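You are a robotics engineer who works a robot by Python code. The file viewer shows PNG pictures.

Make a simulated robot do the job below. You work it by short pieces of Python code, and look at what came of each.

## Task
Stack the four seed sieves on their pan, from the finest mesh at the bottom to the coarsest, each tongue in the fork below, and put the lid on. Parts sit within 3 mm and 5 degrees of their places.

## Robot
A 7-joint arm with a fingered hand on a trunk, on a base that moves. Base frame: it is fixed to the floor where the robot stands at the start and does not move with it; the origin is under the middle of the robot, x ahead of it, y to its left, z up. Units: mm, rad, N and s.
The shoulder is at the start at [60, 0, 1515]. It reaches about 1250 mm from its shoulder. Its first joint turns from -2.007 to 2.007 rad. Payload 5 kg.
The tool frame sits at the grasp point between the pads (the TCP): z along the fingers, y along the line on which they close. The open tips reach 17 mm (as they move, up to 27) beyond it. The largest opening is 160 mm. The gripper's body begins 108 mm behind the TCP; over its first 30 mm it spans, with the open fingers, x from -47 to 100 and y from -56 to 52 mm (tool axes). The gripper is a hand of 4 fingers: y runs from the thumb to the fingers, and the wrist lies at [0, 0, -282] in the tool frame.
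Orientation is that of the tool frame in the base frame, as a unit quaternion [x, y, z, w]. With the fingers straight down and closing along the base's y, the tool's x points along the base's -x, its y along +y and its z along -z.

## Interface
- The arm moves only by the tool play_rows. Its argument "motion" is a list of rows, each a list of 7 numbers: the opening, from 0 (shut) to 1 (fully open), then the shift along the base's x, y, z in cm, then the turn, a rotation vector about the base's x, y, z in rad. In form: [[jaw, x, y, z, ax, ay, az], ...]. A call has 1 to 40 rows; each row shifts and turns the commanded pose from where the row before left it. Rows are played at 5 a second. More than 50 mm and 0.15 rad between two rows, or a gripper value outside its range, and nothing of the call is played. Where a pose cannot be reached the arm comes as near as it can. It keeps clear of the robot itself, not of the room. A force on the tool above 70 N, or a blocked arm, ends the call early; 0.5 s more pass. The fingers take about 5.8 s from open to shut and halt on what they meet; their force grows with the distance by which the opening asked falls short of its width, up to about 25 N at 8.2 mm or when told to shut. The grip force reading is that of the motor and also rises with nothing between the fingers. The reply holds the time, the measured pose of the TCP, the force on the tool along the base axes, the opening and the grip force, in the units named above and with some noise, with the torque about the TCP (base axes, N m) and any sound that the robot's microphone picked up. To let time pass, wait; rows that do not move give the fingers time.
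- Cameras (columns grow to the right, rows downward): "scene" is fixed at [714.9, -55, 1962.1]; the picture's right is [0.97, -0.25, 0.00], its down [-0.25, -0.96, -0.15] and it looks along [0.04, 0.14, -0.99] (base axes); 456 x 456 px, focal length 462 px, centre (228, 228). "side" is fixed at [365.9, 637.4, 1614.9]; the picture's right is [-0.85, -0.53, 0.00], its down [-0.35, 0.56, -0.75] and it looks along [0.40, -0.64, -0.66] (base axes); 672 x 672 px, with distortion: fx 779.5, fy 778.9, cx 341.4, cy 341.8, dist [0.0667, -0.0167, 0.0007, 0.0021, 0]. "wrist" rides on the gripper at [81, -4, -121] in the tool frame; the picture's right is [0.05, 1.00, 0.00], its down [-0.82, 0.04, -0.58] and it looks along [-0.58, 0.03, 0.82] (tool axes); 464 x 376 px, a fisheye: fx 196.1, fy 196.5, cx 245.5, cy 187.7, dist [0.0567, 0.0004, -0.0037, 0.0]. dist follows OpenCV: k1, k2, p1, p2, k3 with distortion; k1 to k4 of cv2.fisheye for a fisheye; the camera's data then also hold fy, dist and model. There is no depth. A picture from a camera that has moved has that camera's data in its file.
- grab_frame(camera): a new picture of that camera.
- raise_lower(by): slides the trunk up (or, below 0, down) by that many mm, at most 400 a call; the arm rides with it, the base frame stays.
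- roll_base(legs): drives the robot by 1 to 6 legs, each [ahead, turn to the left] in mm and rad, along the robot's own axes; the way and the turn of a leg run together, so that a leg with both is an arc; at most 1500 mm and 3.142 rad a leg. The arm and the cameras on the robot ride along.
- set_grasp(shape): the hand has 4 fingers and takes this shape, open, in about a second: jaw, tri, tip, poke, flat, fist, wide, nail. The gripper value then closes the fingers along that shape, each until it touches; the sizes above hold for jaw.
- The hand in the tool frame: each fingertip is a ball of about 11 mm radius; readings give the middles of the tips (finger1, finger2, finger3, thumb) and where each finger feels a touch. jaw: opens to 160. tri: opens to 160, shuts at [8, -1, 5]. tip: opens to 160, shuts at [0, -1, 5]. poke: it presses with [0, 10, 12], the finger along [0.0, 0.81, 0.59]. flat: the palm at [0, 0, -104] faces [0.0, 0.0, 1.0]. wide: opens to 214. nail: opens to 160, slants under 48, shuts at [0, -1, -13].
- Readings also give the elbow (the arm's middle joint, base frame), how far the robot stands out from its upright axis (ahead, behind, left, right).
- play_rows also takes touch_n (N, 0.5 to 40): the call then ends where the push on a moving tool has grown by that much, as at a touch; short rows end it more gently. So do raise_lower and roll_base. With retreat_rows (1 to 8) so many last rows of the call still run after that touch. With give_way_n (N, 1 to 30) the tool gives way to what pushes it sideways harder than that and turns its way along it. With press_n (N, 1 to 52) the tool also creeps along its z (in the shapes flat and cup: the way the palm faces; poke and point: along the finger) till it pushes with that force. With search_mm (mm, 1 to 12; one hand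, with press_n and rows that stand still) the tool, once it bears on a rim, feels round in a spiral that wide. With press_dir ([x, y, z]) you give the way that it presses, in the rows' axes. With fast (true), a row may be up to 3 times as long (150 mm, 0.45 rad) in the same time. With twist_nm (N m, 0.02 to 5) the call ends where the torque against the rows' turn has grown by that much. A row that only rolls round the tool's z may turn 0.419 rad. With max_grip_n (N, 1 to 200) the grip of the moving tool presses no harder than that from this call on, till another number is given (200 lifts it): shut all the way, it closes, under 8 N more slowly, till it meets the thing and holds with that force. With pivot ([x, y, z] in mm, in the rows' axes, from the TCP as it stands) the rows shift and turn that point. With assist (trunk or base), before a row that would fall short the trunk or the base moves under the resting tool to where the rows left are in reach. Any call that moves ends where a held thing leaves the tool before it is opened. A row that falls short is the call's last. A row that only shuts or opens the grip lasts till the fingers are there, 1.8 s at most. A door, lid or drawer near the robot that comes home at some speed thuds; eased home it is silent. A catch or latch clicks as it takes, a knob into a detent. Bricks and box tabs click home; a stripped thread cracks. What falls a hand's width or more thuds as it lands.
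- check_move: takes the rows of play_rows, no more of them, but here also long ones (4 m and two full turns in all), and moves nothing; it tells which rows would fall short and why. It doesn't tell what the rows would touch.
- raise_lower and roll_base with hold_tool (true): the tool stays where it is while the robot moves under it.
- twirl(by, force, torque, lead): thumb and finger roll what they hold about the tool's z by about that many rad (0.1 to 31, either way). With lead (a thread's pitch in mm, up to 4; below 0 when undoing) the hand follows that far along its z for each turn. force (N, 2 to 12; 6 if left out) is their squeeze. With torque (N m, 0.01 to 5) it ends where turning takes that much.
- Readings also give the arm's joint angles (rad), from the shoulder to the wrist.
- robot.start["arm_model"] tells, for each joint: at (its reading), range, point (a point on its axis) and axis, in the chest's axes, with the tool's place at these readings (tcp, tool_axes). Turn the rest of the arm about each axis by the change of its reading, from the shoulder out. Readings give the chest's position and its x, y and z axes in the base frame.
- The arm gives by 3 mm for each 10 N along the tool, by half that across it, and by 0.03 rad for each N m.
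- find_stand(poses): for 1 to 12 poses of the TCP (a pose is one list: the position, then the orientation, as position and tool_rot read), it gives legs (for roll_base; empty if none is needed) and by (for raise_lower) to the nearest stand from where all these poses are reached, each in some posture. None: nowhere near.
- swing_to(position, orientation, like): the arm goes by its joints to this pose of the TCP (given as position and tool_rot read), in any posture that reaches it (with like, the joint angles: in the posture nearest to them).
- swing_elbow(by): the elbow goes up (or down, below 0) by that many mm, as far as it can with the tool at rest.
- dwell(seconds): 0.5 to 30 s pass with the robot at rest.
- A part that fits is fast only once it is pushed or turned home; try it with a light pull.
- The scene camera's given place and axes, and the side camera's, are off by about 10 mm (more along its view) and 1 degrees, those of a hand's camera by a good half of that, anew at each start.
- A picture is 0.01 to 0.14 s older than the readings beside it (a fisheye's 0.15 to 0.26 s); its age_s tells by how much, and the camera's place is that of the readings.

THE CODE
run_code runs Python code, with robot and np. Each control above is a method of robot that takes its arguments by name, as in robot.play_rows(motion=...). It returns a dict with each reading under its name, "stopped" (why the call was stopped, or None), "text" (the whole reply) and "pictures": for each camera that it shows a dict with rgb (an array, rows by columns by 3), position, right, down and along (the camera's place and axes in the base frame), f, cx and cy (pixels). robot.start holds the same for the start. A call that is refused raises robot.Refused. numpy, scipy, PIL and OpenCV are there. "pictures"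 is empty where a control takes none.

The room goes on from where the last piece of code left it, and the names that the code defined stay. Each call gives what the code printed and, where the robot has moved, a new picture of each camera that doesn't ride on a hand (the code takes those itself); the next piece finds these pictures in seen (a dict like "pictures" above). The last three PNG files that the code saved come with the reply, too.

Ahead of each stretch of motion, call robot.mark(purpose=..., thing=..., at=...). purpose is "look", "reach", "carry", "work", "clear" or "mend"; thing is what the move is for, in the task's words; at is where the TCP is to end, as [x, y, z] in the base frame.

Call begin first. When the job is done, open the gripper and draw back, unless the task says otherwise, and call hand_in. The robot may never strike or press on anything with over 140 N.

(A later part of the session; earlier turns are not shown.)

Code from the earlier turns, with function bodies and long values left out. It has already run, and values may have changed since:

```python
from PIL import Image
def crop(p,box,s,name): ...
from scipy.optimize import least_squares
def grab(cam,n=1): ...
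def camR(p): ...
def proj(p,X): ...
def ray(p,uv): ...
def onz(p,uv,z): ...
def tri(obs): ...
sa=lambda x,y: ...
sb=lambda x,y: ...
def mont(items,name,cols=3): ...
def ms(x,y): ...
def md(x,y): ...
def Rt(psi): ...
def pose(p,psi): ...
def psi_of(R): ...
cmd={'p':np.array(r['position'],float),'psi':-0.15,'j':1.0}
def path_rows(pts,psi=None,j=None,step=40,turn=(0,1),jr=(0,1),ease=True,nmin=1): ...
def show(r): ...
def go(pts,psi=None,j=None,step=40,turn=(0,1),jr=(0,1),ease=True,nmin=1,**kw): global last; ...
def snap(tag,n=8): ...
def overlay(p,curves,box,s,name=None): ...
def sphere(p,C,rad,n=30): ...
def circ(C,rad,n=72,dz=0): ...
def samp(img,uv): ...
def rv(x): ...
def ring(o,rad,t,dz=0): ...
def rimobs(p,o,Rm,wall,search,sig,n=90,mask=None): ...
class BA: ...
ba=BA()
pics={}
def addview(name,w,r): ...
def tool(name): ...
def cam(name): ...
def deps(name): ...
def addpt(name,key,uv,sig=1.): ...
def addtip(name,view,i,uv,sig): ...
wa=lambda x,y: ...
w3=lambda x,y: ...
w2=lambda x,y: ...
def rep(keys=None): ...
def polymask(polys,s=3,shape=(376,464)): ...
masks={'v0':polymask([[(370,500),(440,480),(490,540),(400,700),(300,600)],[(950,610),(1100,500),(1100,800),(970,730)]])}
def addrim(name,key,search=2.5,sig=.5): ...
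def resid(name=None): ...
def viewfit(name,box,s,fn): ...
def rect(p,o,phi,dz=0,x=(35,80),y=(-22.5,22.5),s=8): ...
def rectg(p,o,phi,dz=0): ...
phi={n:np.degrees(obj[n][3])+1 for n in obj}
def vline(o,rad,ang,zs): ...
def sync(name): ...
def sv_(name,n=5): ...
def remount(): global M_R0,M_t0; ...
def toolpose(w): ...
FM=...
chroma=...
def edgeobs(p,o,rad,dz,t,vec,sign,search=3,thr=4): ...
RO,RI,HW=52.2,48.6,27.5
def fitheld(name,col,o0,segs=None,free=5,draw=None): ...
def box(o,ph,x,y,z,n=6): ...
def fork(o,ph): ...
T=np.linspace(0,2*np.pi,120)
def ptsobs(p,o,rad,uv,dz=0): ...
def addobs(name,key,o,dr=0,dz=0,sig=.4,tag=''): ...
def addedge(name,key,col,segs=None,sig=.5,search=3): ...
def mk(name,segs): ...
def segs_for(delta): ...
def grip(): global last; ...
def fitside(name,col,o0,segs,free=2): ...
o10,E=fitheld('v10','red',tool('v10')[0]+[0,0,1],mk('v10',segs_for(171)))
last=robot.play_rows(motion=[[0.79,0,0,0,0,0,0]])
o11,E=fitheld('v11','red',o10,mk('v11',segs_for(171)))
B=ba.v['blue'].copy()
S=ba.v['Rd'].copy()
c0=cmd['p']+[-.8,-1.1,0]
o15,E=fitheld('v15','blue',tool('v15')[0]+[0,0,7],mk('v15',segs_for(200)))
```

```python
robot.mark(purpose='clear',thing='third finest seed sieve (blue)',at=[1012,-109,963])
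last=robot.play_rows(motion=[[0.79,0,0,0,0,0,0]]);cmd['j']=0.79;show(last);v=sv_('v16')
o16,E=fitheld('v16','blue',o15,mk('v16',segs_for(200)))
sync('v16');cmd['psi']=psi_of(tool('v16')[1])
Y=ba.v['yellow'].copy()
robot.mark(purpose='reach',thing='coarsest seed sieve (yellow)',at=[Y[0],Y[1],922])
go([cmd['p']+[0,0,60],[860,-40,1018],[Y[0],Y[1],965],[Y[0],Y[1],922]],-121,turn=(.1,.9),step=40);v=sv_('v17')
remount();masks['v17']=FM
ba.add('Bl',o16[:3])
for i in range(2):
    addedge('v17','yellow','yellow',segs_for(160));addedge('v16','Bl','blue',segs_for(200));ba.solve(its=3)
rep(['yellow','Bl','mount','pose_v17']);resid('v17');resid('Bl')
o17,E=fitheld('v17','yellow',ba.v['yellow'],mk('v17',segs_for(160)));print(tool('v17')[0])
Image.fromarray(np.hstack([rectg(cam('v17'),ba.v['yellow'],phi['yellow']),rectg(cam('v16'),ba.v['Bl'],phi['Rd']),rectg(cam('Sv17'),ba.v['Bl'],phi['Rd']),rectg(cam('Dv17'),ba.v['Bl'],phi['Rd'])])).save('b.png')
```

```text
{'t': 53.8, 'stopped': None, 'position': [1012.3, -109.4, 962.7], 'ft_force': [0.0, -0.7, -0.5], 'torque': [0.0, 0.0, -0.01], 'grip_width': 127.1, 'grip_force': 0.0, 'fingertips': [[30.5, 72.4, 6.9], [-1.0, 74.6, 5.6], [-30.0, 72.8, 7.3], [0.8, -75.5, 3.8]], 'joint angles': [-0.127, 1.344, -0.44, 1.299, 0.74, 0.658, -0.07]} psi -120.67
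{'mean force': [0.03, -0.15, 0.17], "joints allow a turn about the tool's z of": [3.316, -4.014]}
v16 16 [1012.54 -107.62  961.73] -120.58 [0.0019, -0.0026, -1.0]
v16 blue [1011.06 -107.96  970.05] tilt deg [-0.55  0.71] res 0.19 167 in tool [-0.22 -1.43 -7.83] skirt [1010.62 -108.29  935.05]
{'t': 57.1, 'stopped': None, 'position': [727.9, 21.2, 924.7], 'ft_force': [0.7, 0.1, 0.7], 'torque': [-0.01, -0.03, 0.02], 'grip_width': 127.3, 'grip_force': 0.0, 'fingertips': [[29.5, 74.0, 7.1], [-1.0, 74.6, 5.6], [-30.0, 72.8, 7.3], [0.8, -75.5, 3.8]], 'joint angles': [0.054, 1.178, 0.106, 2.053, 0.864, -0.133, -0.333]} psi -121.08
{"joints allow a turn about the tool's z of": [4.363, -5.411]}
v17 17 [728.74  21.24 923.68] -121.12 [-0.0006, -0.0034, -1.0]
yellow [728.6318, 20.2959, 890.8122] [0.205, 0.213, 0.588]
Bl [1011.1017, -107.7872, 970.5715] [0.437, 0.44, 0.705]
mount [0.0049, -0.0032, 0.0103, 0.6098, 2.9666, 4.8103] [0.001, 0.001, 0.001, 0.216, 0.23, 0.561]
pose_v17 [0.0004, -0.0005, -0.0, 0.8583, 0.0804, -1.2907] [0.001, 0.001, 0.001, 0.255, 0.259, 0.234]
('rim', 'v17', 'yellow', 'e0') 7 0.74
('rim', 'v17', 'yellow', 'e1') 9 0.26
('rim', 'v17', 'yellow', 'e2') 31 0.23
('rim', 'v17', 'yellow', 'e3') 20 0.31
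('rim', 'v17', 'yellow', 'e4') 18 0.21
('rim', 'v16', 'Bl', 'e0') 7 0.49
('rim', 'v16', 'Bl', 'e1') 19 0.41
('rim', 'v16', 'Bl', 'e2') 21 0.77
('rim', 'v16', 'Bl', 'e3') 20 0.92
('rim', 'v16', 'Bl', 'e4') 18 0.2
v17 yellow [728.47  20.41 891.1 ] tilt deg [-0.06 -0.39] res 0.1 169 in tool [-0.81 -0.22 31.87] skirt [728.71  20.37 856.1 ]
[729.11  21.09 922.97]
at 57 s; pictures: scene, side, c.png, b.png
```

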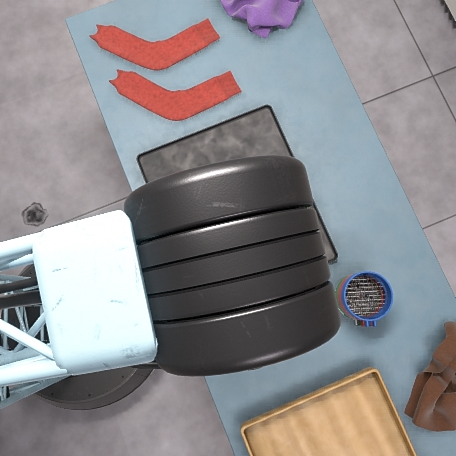

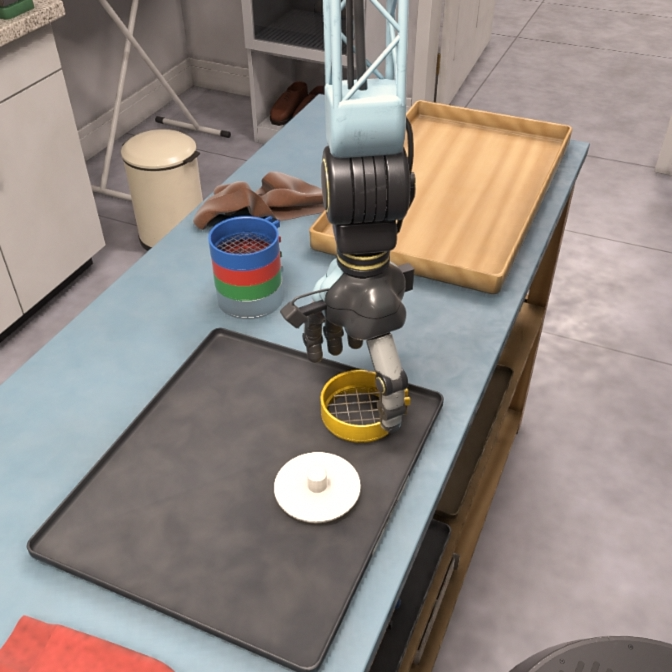

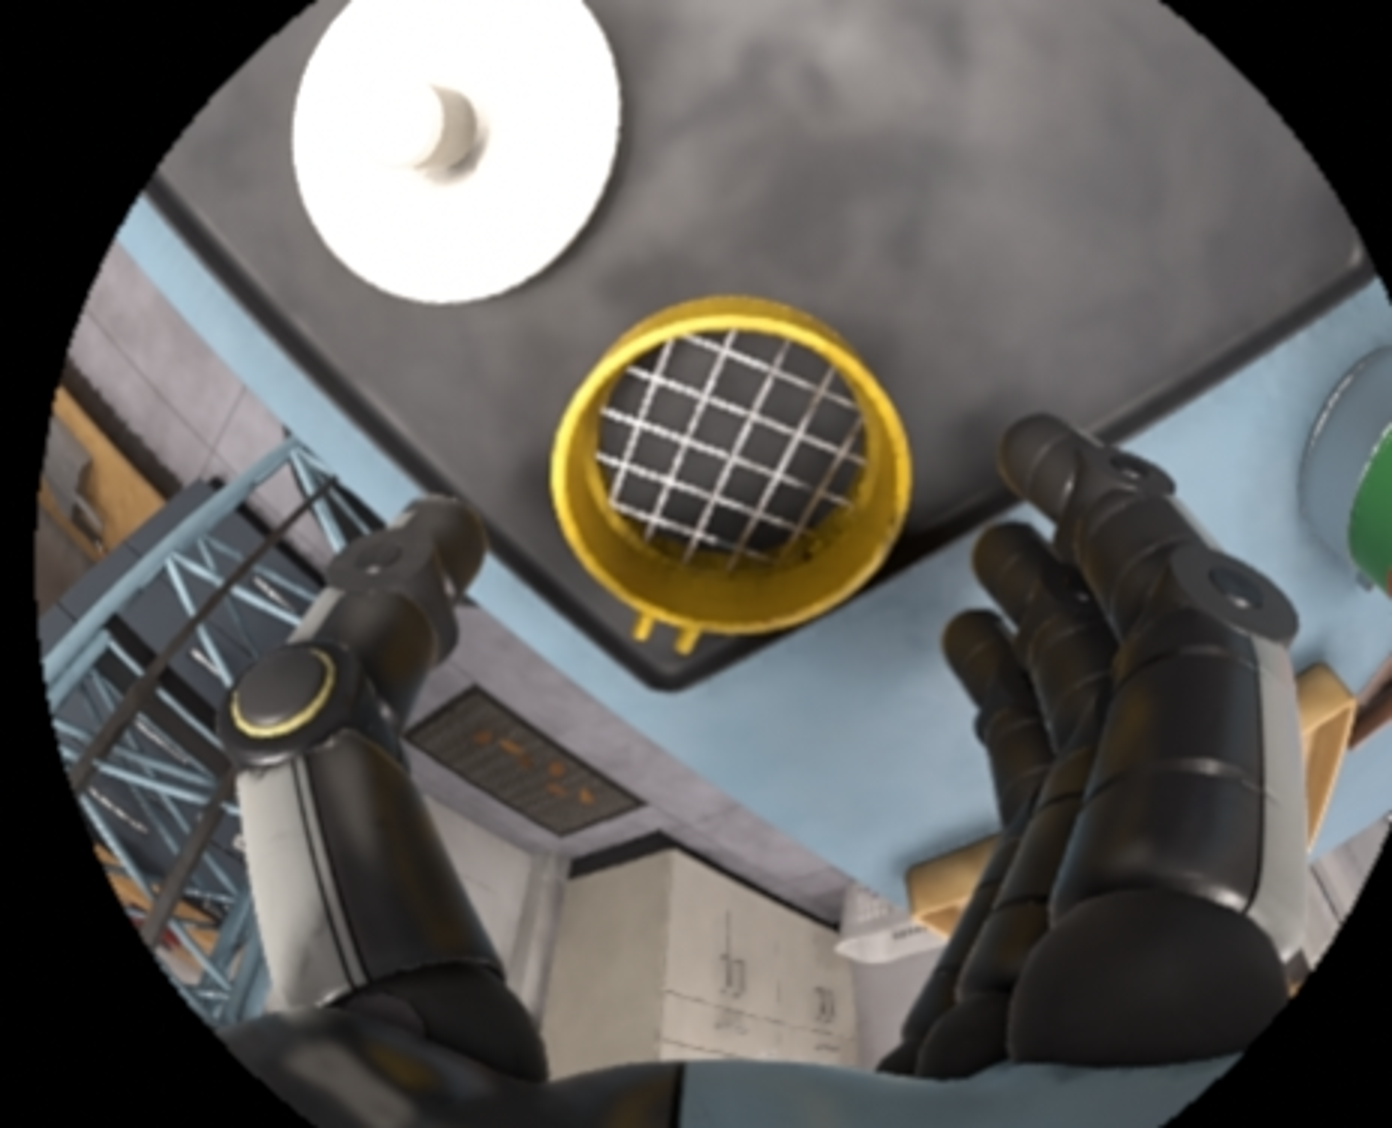

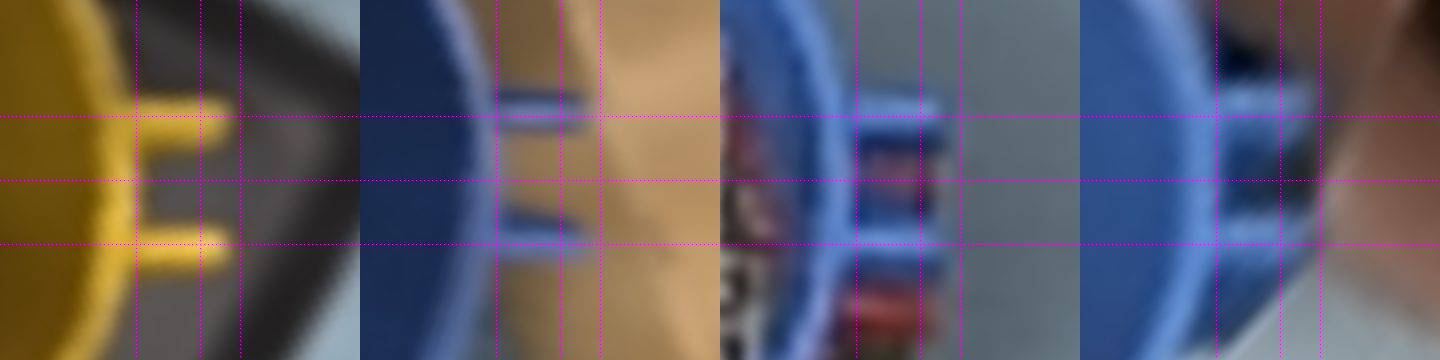

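```python
sync('v17');cmd['psi']=psi_of(tool('v17')[1]);phi['Bl']=-100.4;Y=ba.v['yellow'].copy();S=ba.v['Bl'].copy();S[:2]=[1011.7,-107.9]
robot.mark(purpose='reach',thing='coarsest seed sieve (yellow)',at=[Y[0],Y[1],883.5])
go([[Y[0],Y[1],908],[Y[0],Y[1],883.5]],j=0.75,step=12,jr=(0,.8))
if not last['stopped'] and np.linalg.norm(last['ft_force'])<3 and grip():
    v=sv_('v18');o18,E=fitheld('v18','yellow',Y,mk('v18',segs_for(160)))
    pts=[[Y[0],Y[1],935],[860,-40,1032],[S[0],S[1],1042],[S[0],S[1],1015]]
    rows,_=path_rows(pts,-79.7,turn=(.1,.92),step=21);t_=robot.check_move(motion=rows)['text'];print(len(rows),t_)
    if 'every row is in reach' in t_:
        robot.mark(purpose='carry',thing='coarsest seed sieve (yellow)',at=[S[0],S[1],992])
        go(pts,-79.7,turn=(.1,.92),step=21);v=sv_('v19')
        o19,E=fitheld('v19','yellow',tool('v19')[0]+[0,0,5],mk('v19',segs_for(160)))
        g19,E2=fitheld('v19','blue',S,mk('v19',[(RO,-HW,(-46,46),-1)]),free=2)
        w=cam('v19');overlay(w,E+E2+[(proj(w,ring(S,r_,T)),(255,0,255)) for r_ in(RO,RI)],(160,75,330,250),6,'a.png')
        Image.fromarray(np.hstack([rectg(cam('v19'),o19,phi['Bl']),rectg(cam('Sv19'),o19,phi['Bl']),rectg(cam('v19'),g19,phi['Bl'])])).save('b.png')
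        d=cam('Dv19');overlay(d,[(proj(d,ring(o19,RO,T[::2],z)),(255,0,0)) for z in(0,-HW)]+[(proj(d,ring(S,RO,T[::2],z)),(255,0,255)) for z in(0,-HW)],(185,180,305,320),7,'c.png')
```

```text
{'t': 58.4, 'stopped': None, 'position': [727.5, 19.3, 884.5], 'ft_force': [0.2, 0.7, 0.6], 'torque': [-0.06, -0.1, 0.02], 'grip_width': 120.2, 'grip_force': 0.0, 'fingertips': [[30.5, 68.5, 6.1], [-0.1, 68.7, 6.6], [-30.3, 69.5, 7.2], [-0.3, -70.2, 5.1]], 'joint angles': [0.098, 1.264, 0.143, 1.997, 0.883, -0.182, -0.387]} psi -121.08
{'touch': [None, None, [-32.1, 75.5, 18.4], None], "joints allow a turn about the tool's z of": [4.363, -5.411]}
{'t': 59.9, 'stopped': None, 'position': [727.7, 19.4, 884.5], 'ft_force': [-0.4, -0.4, -0.7], 'torque': [0.02, 0.01, 0.02], 'grip_width': 90.9, 'grip_force': 14.1, 'fingertips': [[29.4, 53.0, 6.2], [0.4, 59.0, 5.5], [-30.2, 51.0, 6.9], [-0.1, -61.9, 3.4]], 'joint angles': [0.098, 1.264, 0.143, 1.997, 0.883, -0.178, -0.387]} psi -121.08
{'mean force': [0.05, -0.1, 0.24], 'touch': [[26.0, 44.2, 6.8], [-0.4, 51.0, 5.9], [-25.5, 42.8, 6.9], [2.1, -51.6, 2.8]], "joints allow a turn about the tool's z of": [4.363, -5.411]}
v18 18 [728.56  18.85 884.03] -121.13 [-0.0027, -0.0023, -1.0]
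v18 yellow [729.29  20.15 891.45] tilt deg [-0.18  0.76] res 0.19 169 in tool [ 1.45  0.46 -7.19] skirt [728.83  20.04 856.45]
24 every row is in reach
fingertips at the last pose, as now bent (base frame): [[1057.0, -70.0, 1008.0], [1070.0, -99.0, 1009.0], [1067.0, -130.0, 1008.0], [950.0, -121.0, 1011.0]]
{'t': 65.1, 'stopped': None, 'position': [1009.8, -110.4, 1015.9], 'ft_force': [-0.2, -0.3, -0.3], 'torque': [0.01, -0.02, 0.02], 'grip_width': 90.8, 'grip_force': 13.4, 'fingertips': [[29.4, 53.0, 6.2], [0.4, 59.0, 5.5], [-30.4, 50.3, 6.9], [-0.1, -61.9, 3.4]], 'joint angles': [-0.047, 1.218, -0.297, 1.368, 0.482, 0.621, -0.642]} psi -79.61
{'touch': [[26.9, 43.9, 6.7], [0.2, 51.2, 6.0], [-26.3, 43.7, 6.5], [1.3, -51.8, 2.7]], "joints allow a turn about the tool's z of": [4.014, -3.316]}
v19 19 [1010.53 -110.4  1015.81] -79.71 [0.0034, -0.0048, -1.0]
v19 yellow [1009.17 -109.07 1023.21] tilt deg [ 0.55 -0.47] res 0.3 165 in tool [ 1.44 -0.72 -7.37] skirt [1009.46 -108.74  988.22]
v19 blue [1010.45 -107.42  970.57] tilt deg [0. 0.] res 0.21 46 in tool [ 3.13  0.7  45.27] skirt [1010.45 -107.42  935.57]
at 65 s; pictures: scene, side, a.png, b.png, c.png
```

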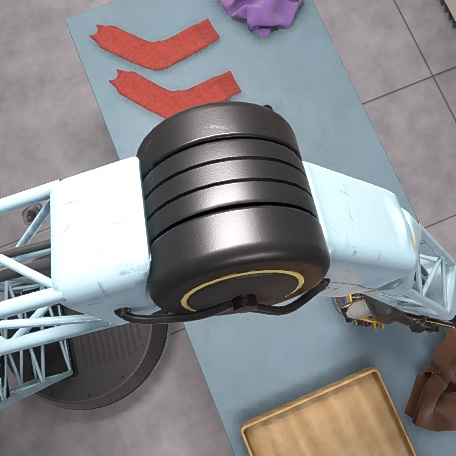

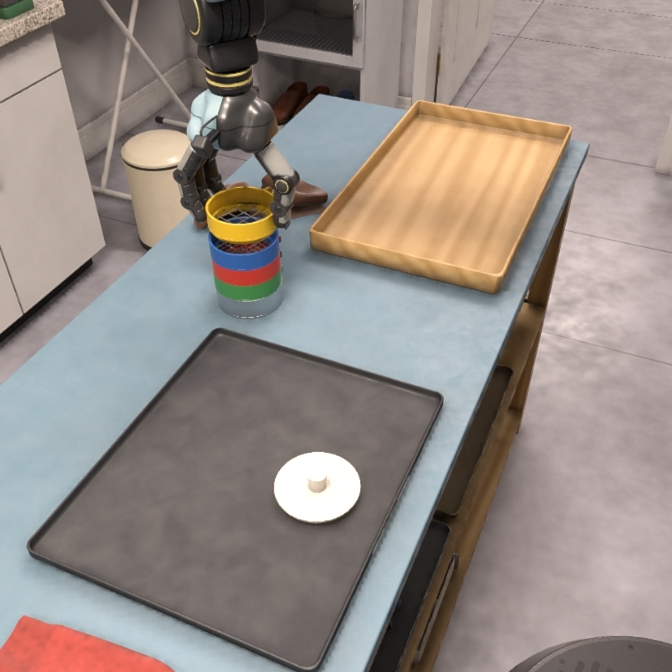

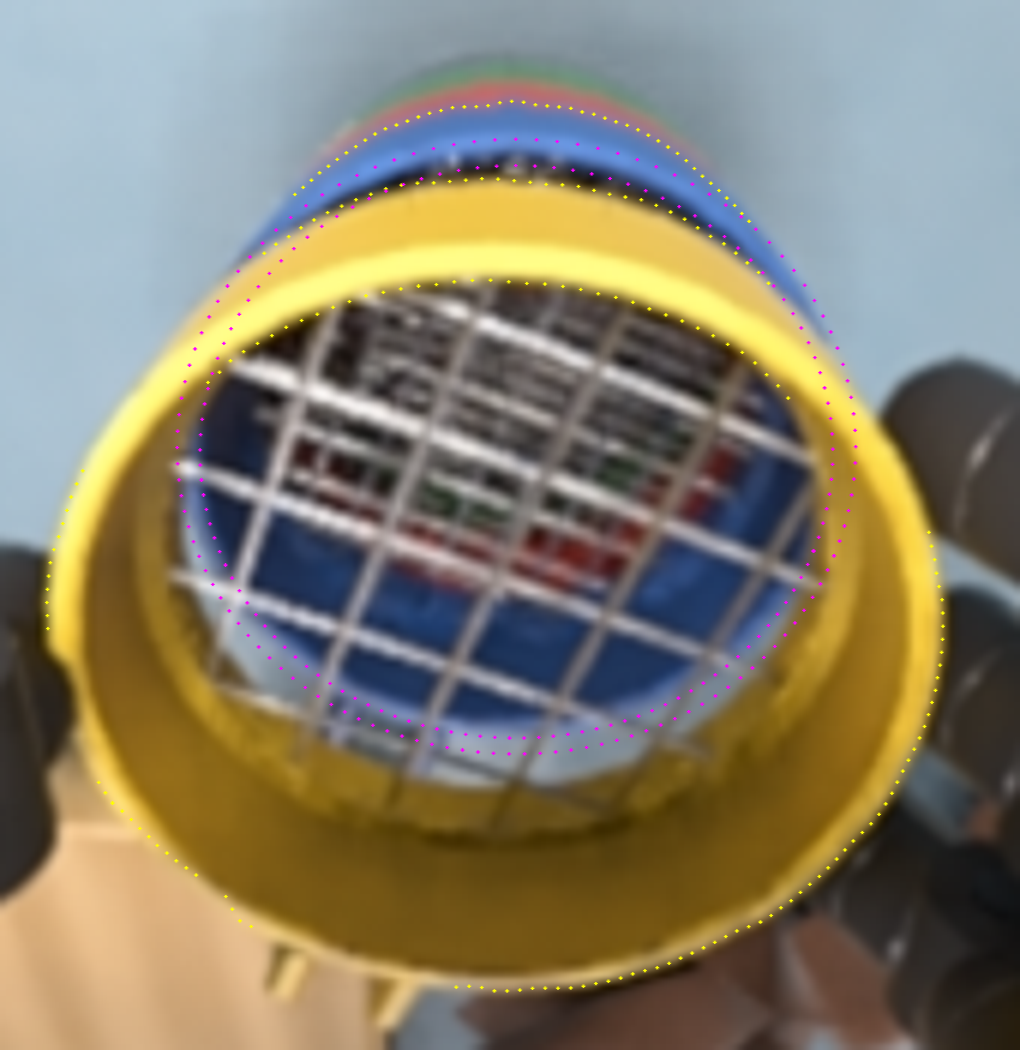

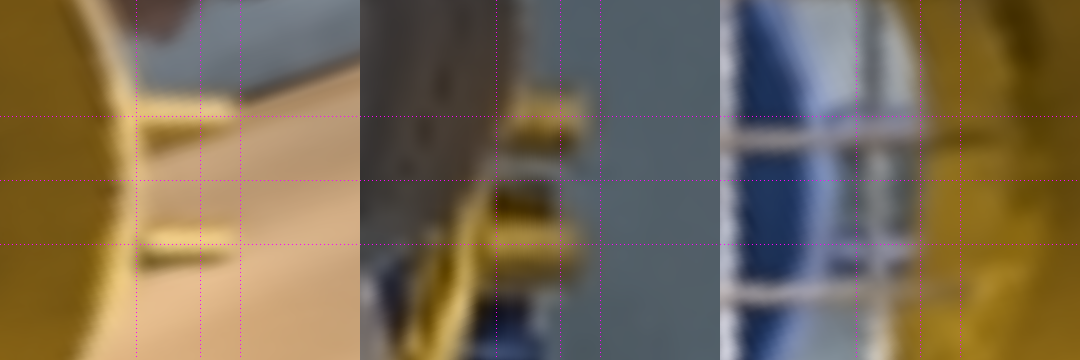

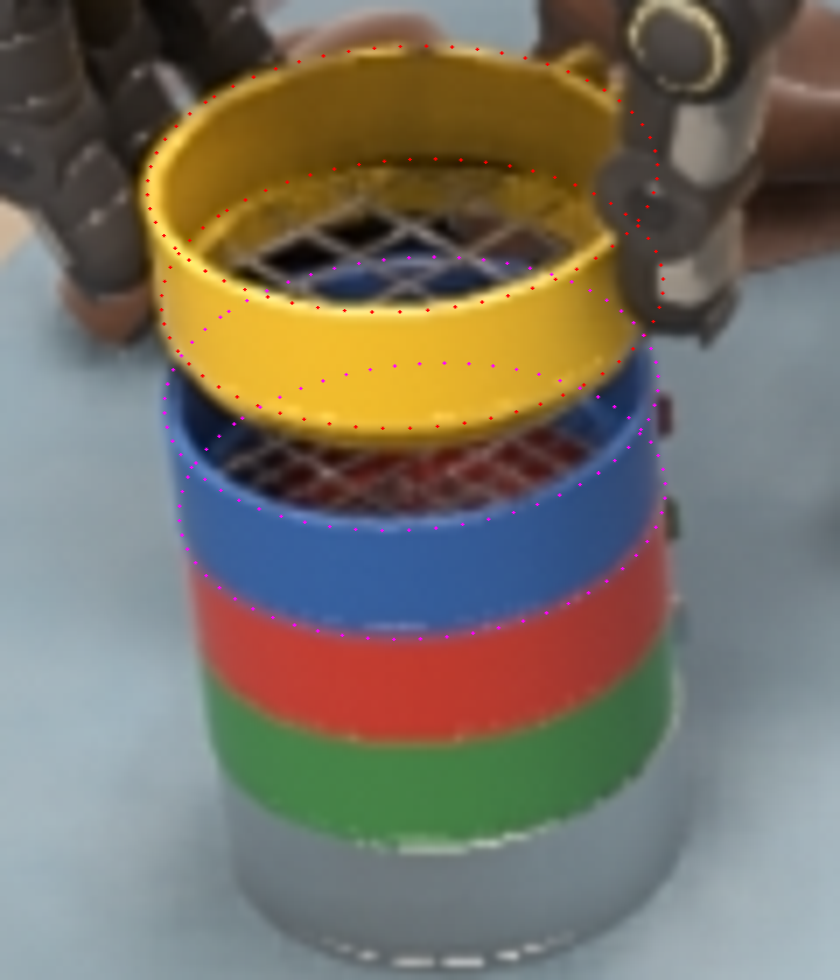

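```python
chroma['blue2']=np.array([-1,0,1.])
v=sv_('v19b');print(np.abs(pics['v19b']['rgbf']-pics['v19']['rgbf']).mean(),v['w']['age_s'])
for n in('v19','v19b'):
    o19,E=fitheld(n,'yellow',tool(n)[0]+[0,0,5],mk(n,segs_for(160)))
    sg=mk(n,[(RO,-HW,(-40,40),-1),(RI,0,(-25,25),1),(RO,0,(105,140),-1),(RO,0,(180,250),-1)])
    g19,E2=fitheld(n,'blue2',S,sg,free=2);g19z,E2=fitheld(n,'blue2',S,sg,free=3)
    fitside('D'+n,'yellow',o19,[(RO,0,(100,200),-1),(RO,-HW,(20,80),-1),(RI,0,(-30,30),1)],2)
    fitside('D'+n,'blue2',S,[(RO,-HW,(-70,70),-1),(RI,0,(-30,30),1),(RO,-12,(85,95),-1),(RO,-12,(-95,-85),-1)],2)
fitside('Dv17','blue2',S,[(RO,-HW,(-70,70),-1),(RI,0,(-30,30),1),(RO,-12,(85,95),-1),(RO,-12,(-95,-85),-1)],2)
w=cam('v19b');overlay(w,E+E2+[(proj(w,ring(g19z,r_,T)),(255,0,255)) for r_ in(RO,RI)],(160,75,330,250),6,'a.png');
```

```text
v19b 20 [1010.53 -110.4  1015.81] -79.71 [0.0034, -0.0048, -1.0]
0.593391568843238 0.236
v19 yellow [1009.17 -109.07 1023.21] tilt deg [ 0.55 -0.47] res 0.3 165 in tool [ 1.44 -0.72 -7.37] skirt [1009.46 -108.74  988.22]
v19 blue2 [1010.27 -107.75  970.57] tilt deg [0. 0.] res 0.55 73 in tool [ 2.84  0.47 45.27] skirt [1010.27 -107.75  935.57]
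v19 blue2 [1009.56 -106.97  980.25] tilt deg [0. 0.] res 0.74 110 in tool [ 3.68 -0.07 35.58] skirt [1009.56 -106.97  945.25]
Dv19 yellow [1008.39 -109.38 1023.21] 0.5
Dv19 blue2 [1012.86 -108.42  970.57] 0.1
v19b yellow [1009.17 -109.07 1023.21] tilt deg [ 0.58 -0.48] res 0.29 165 in tool [ 1.44 -0.72 -7.36] skirt [1009.46 -108.72  988.21]
v19b blue2 [1010.16 -107.77  970.57] tilt deg [0. 0.] res 0.57 72 in tool [ 2.84  0.36 45.27] skirt [1010.16 -107.77  935.57]
v19b blue2 [1009.54 -106.96  980.26] tilt deg [0. 0.] res 0.76 110 in tool [ 3.7  -0.09 35.57] skirt [1009.54 -106.96  945.26]
Dv19b yellow [1008.4  -109.3  1023.21] 0.54
Dv19b blue2 [1012.86 -108.42  970.57] 0.11
Dv17 blue2 [1012.84 -108.41  970.57] 0.09
at 65 s; pictures: c.png, a.png
```

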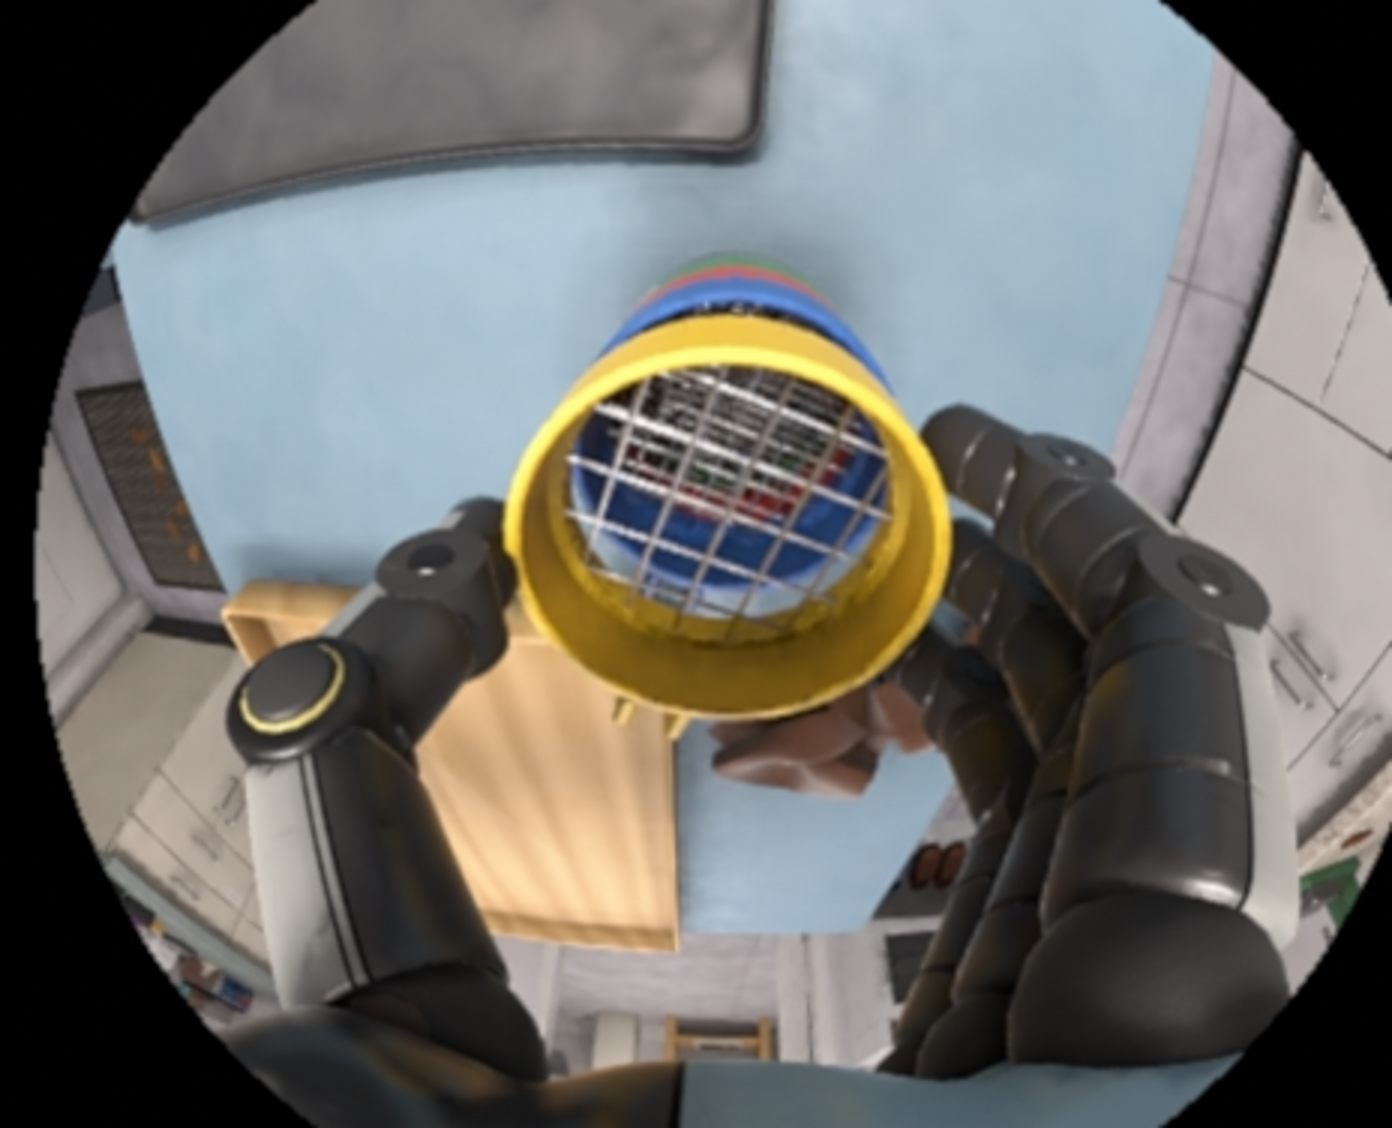

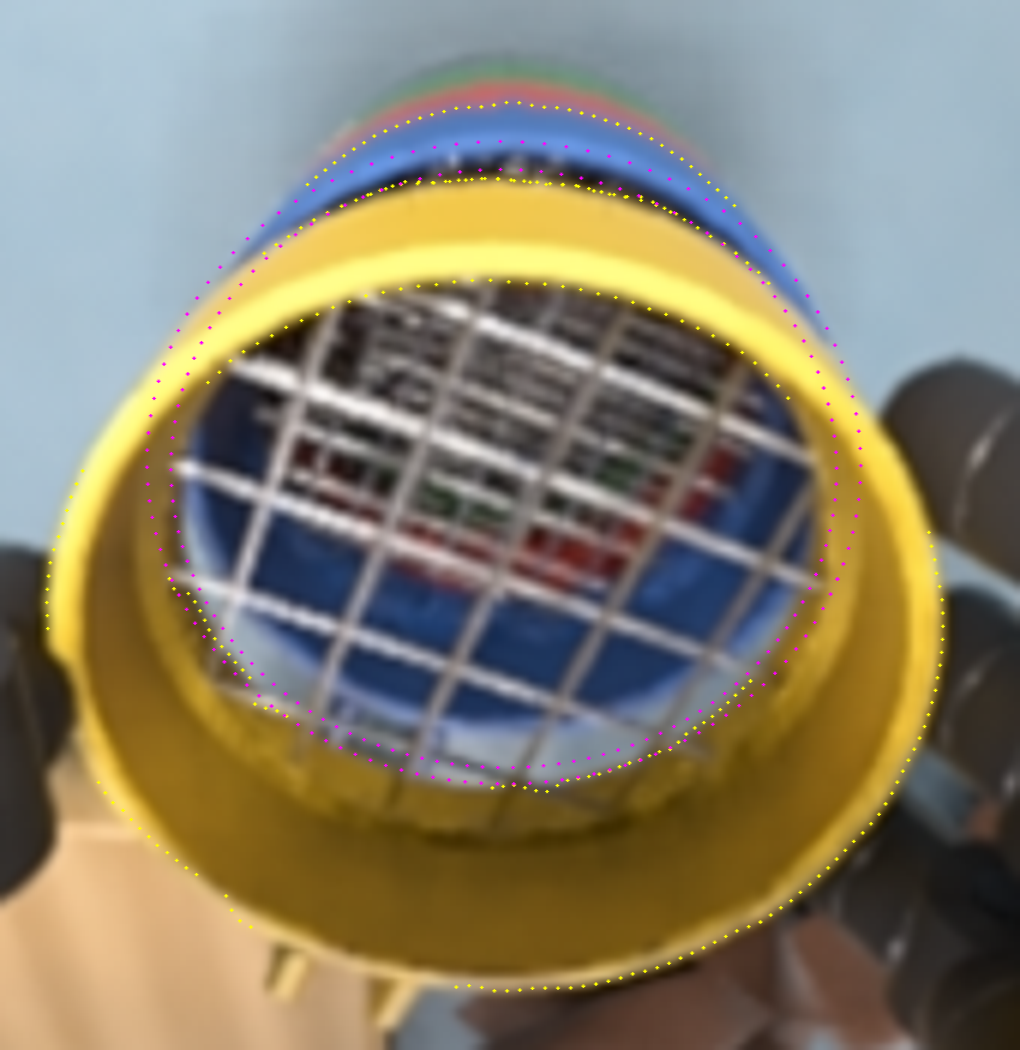

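```python
uv=np.array([(500,153),(400,172),(330,203),(600,162),(700,205),(770,270),(500,720),(440,710),(370,682),(280,622),(225,550),(600,708),(680,674),(735,635)])/6+[159.5,74.5]
w=cam('v19')
for free in(2,3):
    o=S.copy()
    for i in range(3):
        e=ptsobs(w,o,RI,uv);sol=least_squares(lambda x:((proj(w,ring(np.r_[x,o[free:]],RI,e[:,0]))-e[:,1:3])*e[:,3:]).sum(1),o[:free]);o[:free]=sol.x
    print(o,sol.fun)
    th=np.radians(100.3)
    for i in range(2):
        e=edgeobs(w,o,RI,0,th+np.radians(np.r_[-45:45:2.,100:250:2.]),np.array([0,.3,1.]),1,1.5)
        sol=least_squares(lambda x:((proj(w,ring(np.r_[x,o[free:]],RI,e[:,0]))-e[:,1:3])*e[:,3:]).sum(1),o[:free],loss='cauchy',f_scale=.4);o[:free]=sol.x
    print(o,np.median(abs(sol.fun)),len(e))
g19=o
oy=o19.copy()
for i in range(3):
    e_=rimobs(w,oy,50.4,3.6,1.5,1.0,mask=None);sol=least_squares(lambda x:((proj(w,ring(x,50.35,e_[:,0]))-e_[:,1:3])*e_[:,3:]).sum(1),oy,loss='cauchy',f_scale=.4,x_scale=[1,1,1,.02,.02]);oy=sol.x
print('yellow by rim',oy[:3],np.degrees(oy[3:]),ring(oy,0,np.zeros(1),-33))
overlay(w,[(e[:,1:3],(255,255,0))]+[(proj(w,ring(g19,r_,T)),(255,0,255)) for r_ in(RO,)],(160,75,330,250),6,'a.png')
Image.fromarray(np.hstack([rectg(w,o19,phi['Bl']),rectg(w,g19,phi['Bl'])])).save('b.png')
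```

```text
[1010.79 -105.25  970.57] [-1.25 -1.17 -0.58 -0.98 -0.72 -0.78 -0.86 -1.21 -1.81 -1.19 -0.53 -1.13 -1.41 -1.31]
[1010.01 -104.45  970.57] 0.31840351063619604 73
[1011.01 -106.62  966.77] [-0.41 -0.32  0.29 -0.09  0.24  0.28  0.31 -0.05 -0.66 -0.05  0.59  0.07 -0.19 -0.06]
[1010.41 -107.23  967.18] 0.3623662337955491 113
yellow by rim [1009.25 -108.89 1023.18] [-0.63 -0.05] [[1009.28 -109.25  990.19]]
at 65 s; pictures: a.png, b.png
```

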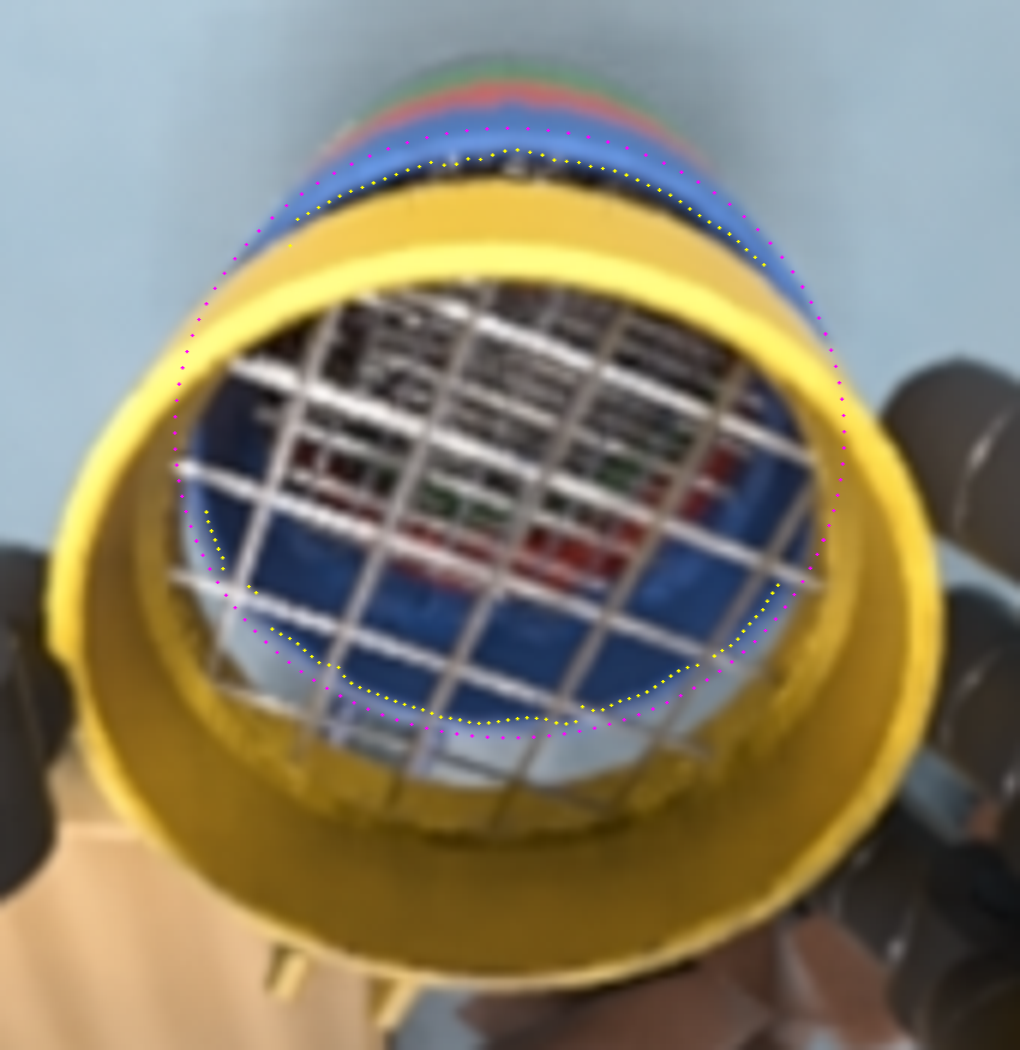

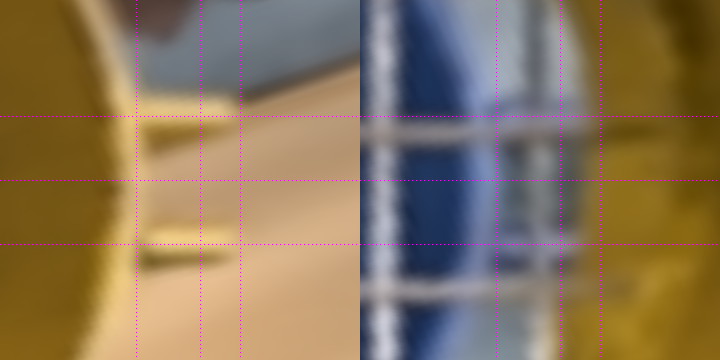

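```python
sync('v19');cmd['psi']=psi_of(tool('v19')[1]);c0=cmd['p']+[1.5,1.4,0]
robot.mark(purpose='carry',thing='coarsest seed sieve (yellow)',at=[1012,-109,991.5])
go([c0+[0,0,-7],c0+[0,0,-12]],cmd['psi']-.3,step=3);v=sv_('v20')
o20,E=fitheld('v20','yellow',tool('v20')[0]+[-1,1,7],mk('v20',segs_for(160)))
g20,E2=fitheld('v20','blue2',S,mk('v20',[(RO,-HW,(-44,44),-1)]),free=2)
w=cam('v20');overlay(w,E+E2+[(proj(w,ring(g20,r_,T)),(255,0,255)) for r_ in(RO,RI)],(160,75,330,250),6,'a.png')
dd=(g20[:2]+S[:2])/2-ring(o20,0,np.zeros(1),-31)[0][:2];print('left',dd)
if np.linalg.norm(dd)<1.6 and np.linalg.norm(g20[:2]-S[:2])<1.8:
    sync('v20');c0=cmd['p']+[*dd,0]
    go([c0+[0,0,-3],c0+[0,0,-(o20[2]-998.7)-3]],step=2.5,ease=False,touch_n=4);v=sv_('v21')
    o21,E=fitheld('v21','yellow',tool('v21')[0]+[-1,1,7],mk('v21',segs_for(160)))
    overlay(cam('Dv21'),[],(185,180,305,320),7,'b.png')
```

```text
{'t': 66.7, 'stopped': None, 'position': [1011.9, -107.8, 1002.6], 'ft_force': [-0.1, -0.3, -0.7], 'torque': [-0.04, -0.02, 0.04], 'grip_width': 90.8, 'grip_force': 13.8, 'fingertips': [[29.4, 53.0, 6.2], [0.4, 59.0, 5.5], [-30.4, 50.3, 6.9], [-0.1, -61.9, 3.4]], 'joint angles': [-0.047, 1.243, -0.295, 1.342, 0.48, 0.63, -0.634]} psi -79.77
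{'touch': [[27.4, 44.6, 7.6], [-0.4, 50.6, 6.3], [-25.7, 42.0, 6.9], [2.2, -51.8, 3.6]], "joints allow a turn about the tool's z of": [4.014, -3.316]}
v20 21 [1012.69 -107.61 1002.7 ] -79.66 [-0.0031, -0.0025, -1.0]
v20 yellow [1011.43 -106.53 1009.84] tilt deg [0.27 0.05] res 0.11 164 in tool [ 1.29 -0.67 -7.19] skirt [1011.4  -106.36  974.84]
v20 blue2 [1011.51 -107.64  970.57] tilt deg [0. 0.] res 0.11 44 in tool [ 0.3  -0.64 32.08] skirt [1011.51 -107.64  935.57]
left [ 0.2  -1.39]
{'t': 68.6, 'stopped': "stopped in row 6: the force on the tool changed by as much as was asked; the commanded pose now lies on the row's line, as far along as the tool got", 'position': [1013.3, -108.5, 992.3], 'ft_force': [-0.4, -0.4, 1.5], 'torque': [0.01, -0.07, -0.01], 'grip_width': 90.7, 'grip_force': 14.0, 'fingertips': [[29.4, 53.0, 6.2], [0.4, 59.0, 5.5], [-30.4, 50.3, 6.9], [-0.1, -61.9, 3.4]], 'joint angles': [-0.04, 1.262, -0.288, 1.326, 0.48, 0.621, -0.632]} psi -79.77
{'touch': [[27.2, 44.2, 6.8], [0.1, 50.9, 6.3], [-25.8, 42.5, 6.6], [1.8, -53.3, 3.4]], "joints allow a turn about the tool's z of": [4.014, -3.316], 'stopped in row 6': "the force on the tool changed by as much as was asked; the commanded pose now lies on the row's line, as far along as the tool got"}
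v21 22 [1013.91 -109.37  991.11] -79.64 [-0.0016, -0.0022, -1.0]
v21 yellow [1012.66 -107.79  999.01] tilt deg [ 0.26 -0.11] res 0.1 164 in tool [ 1.27 -0.74 -7.3 ] skirt [1012.73 -107.64  964.01]
at 69 s; pictures: scene, side, a.png, c.png, b.png
```

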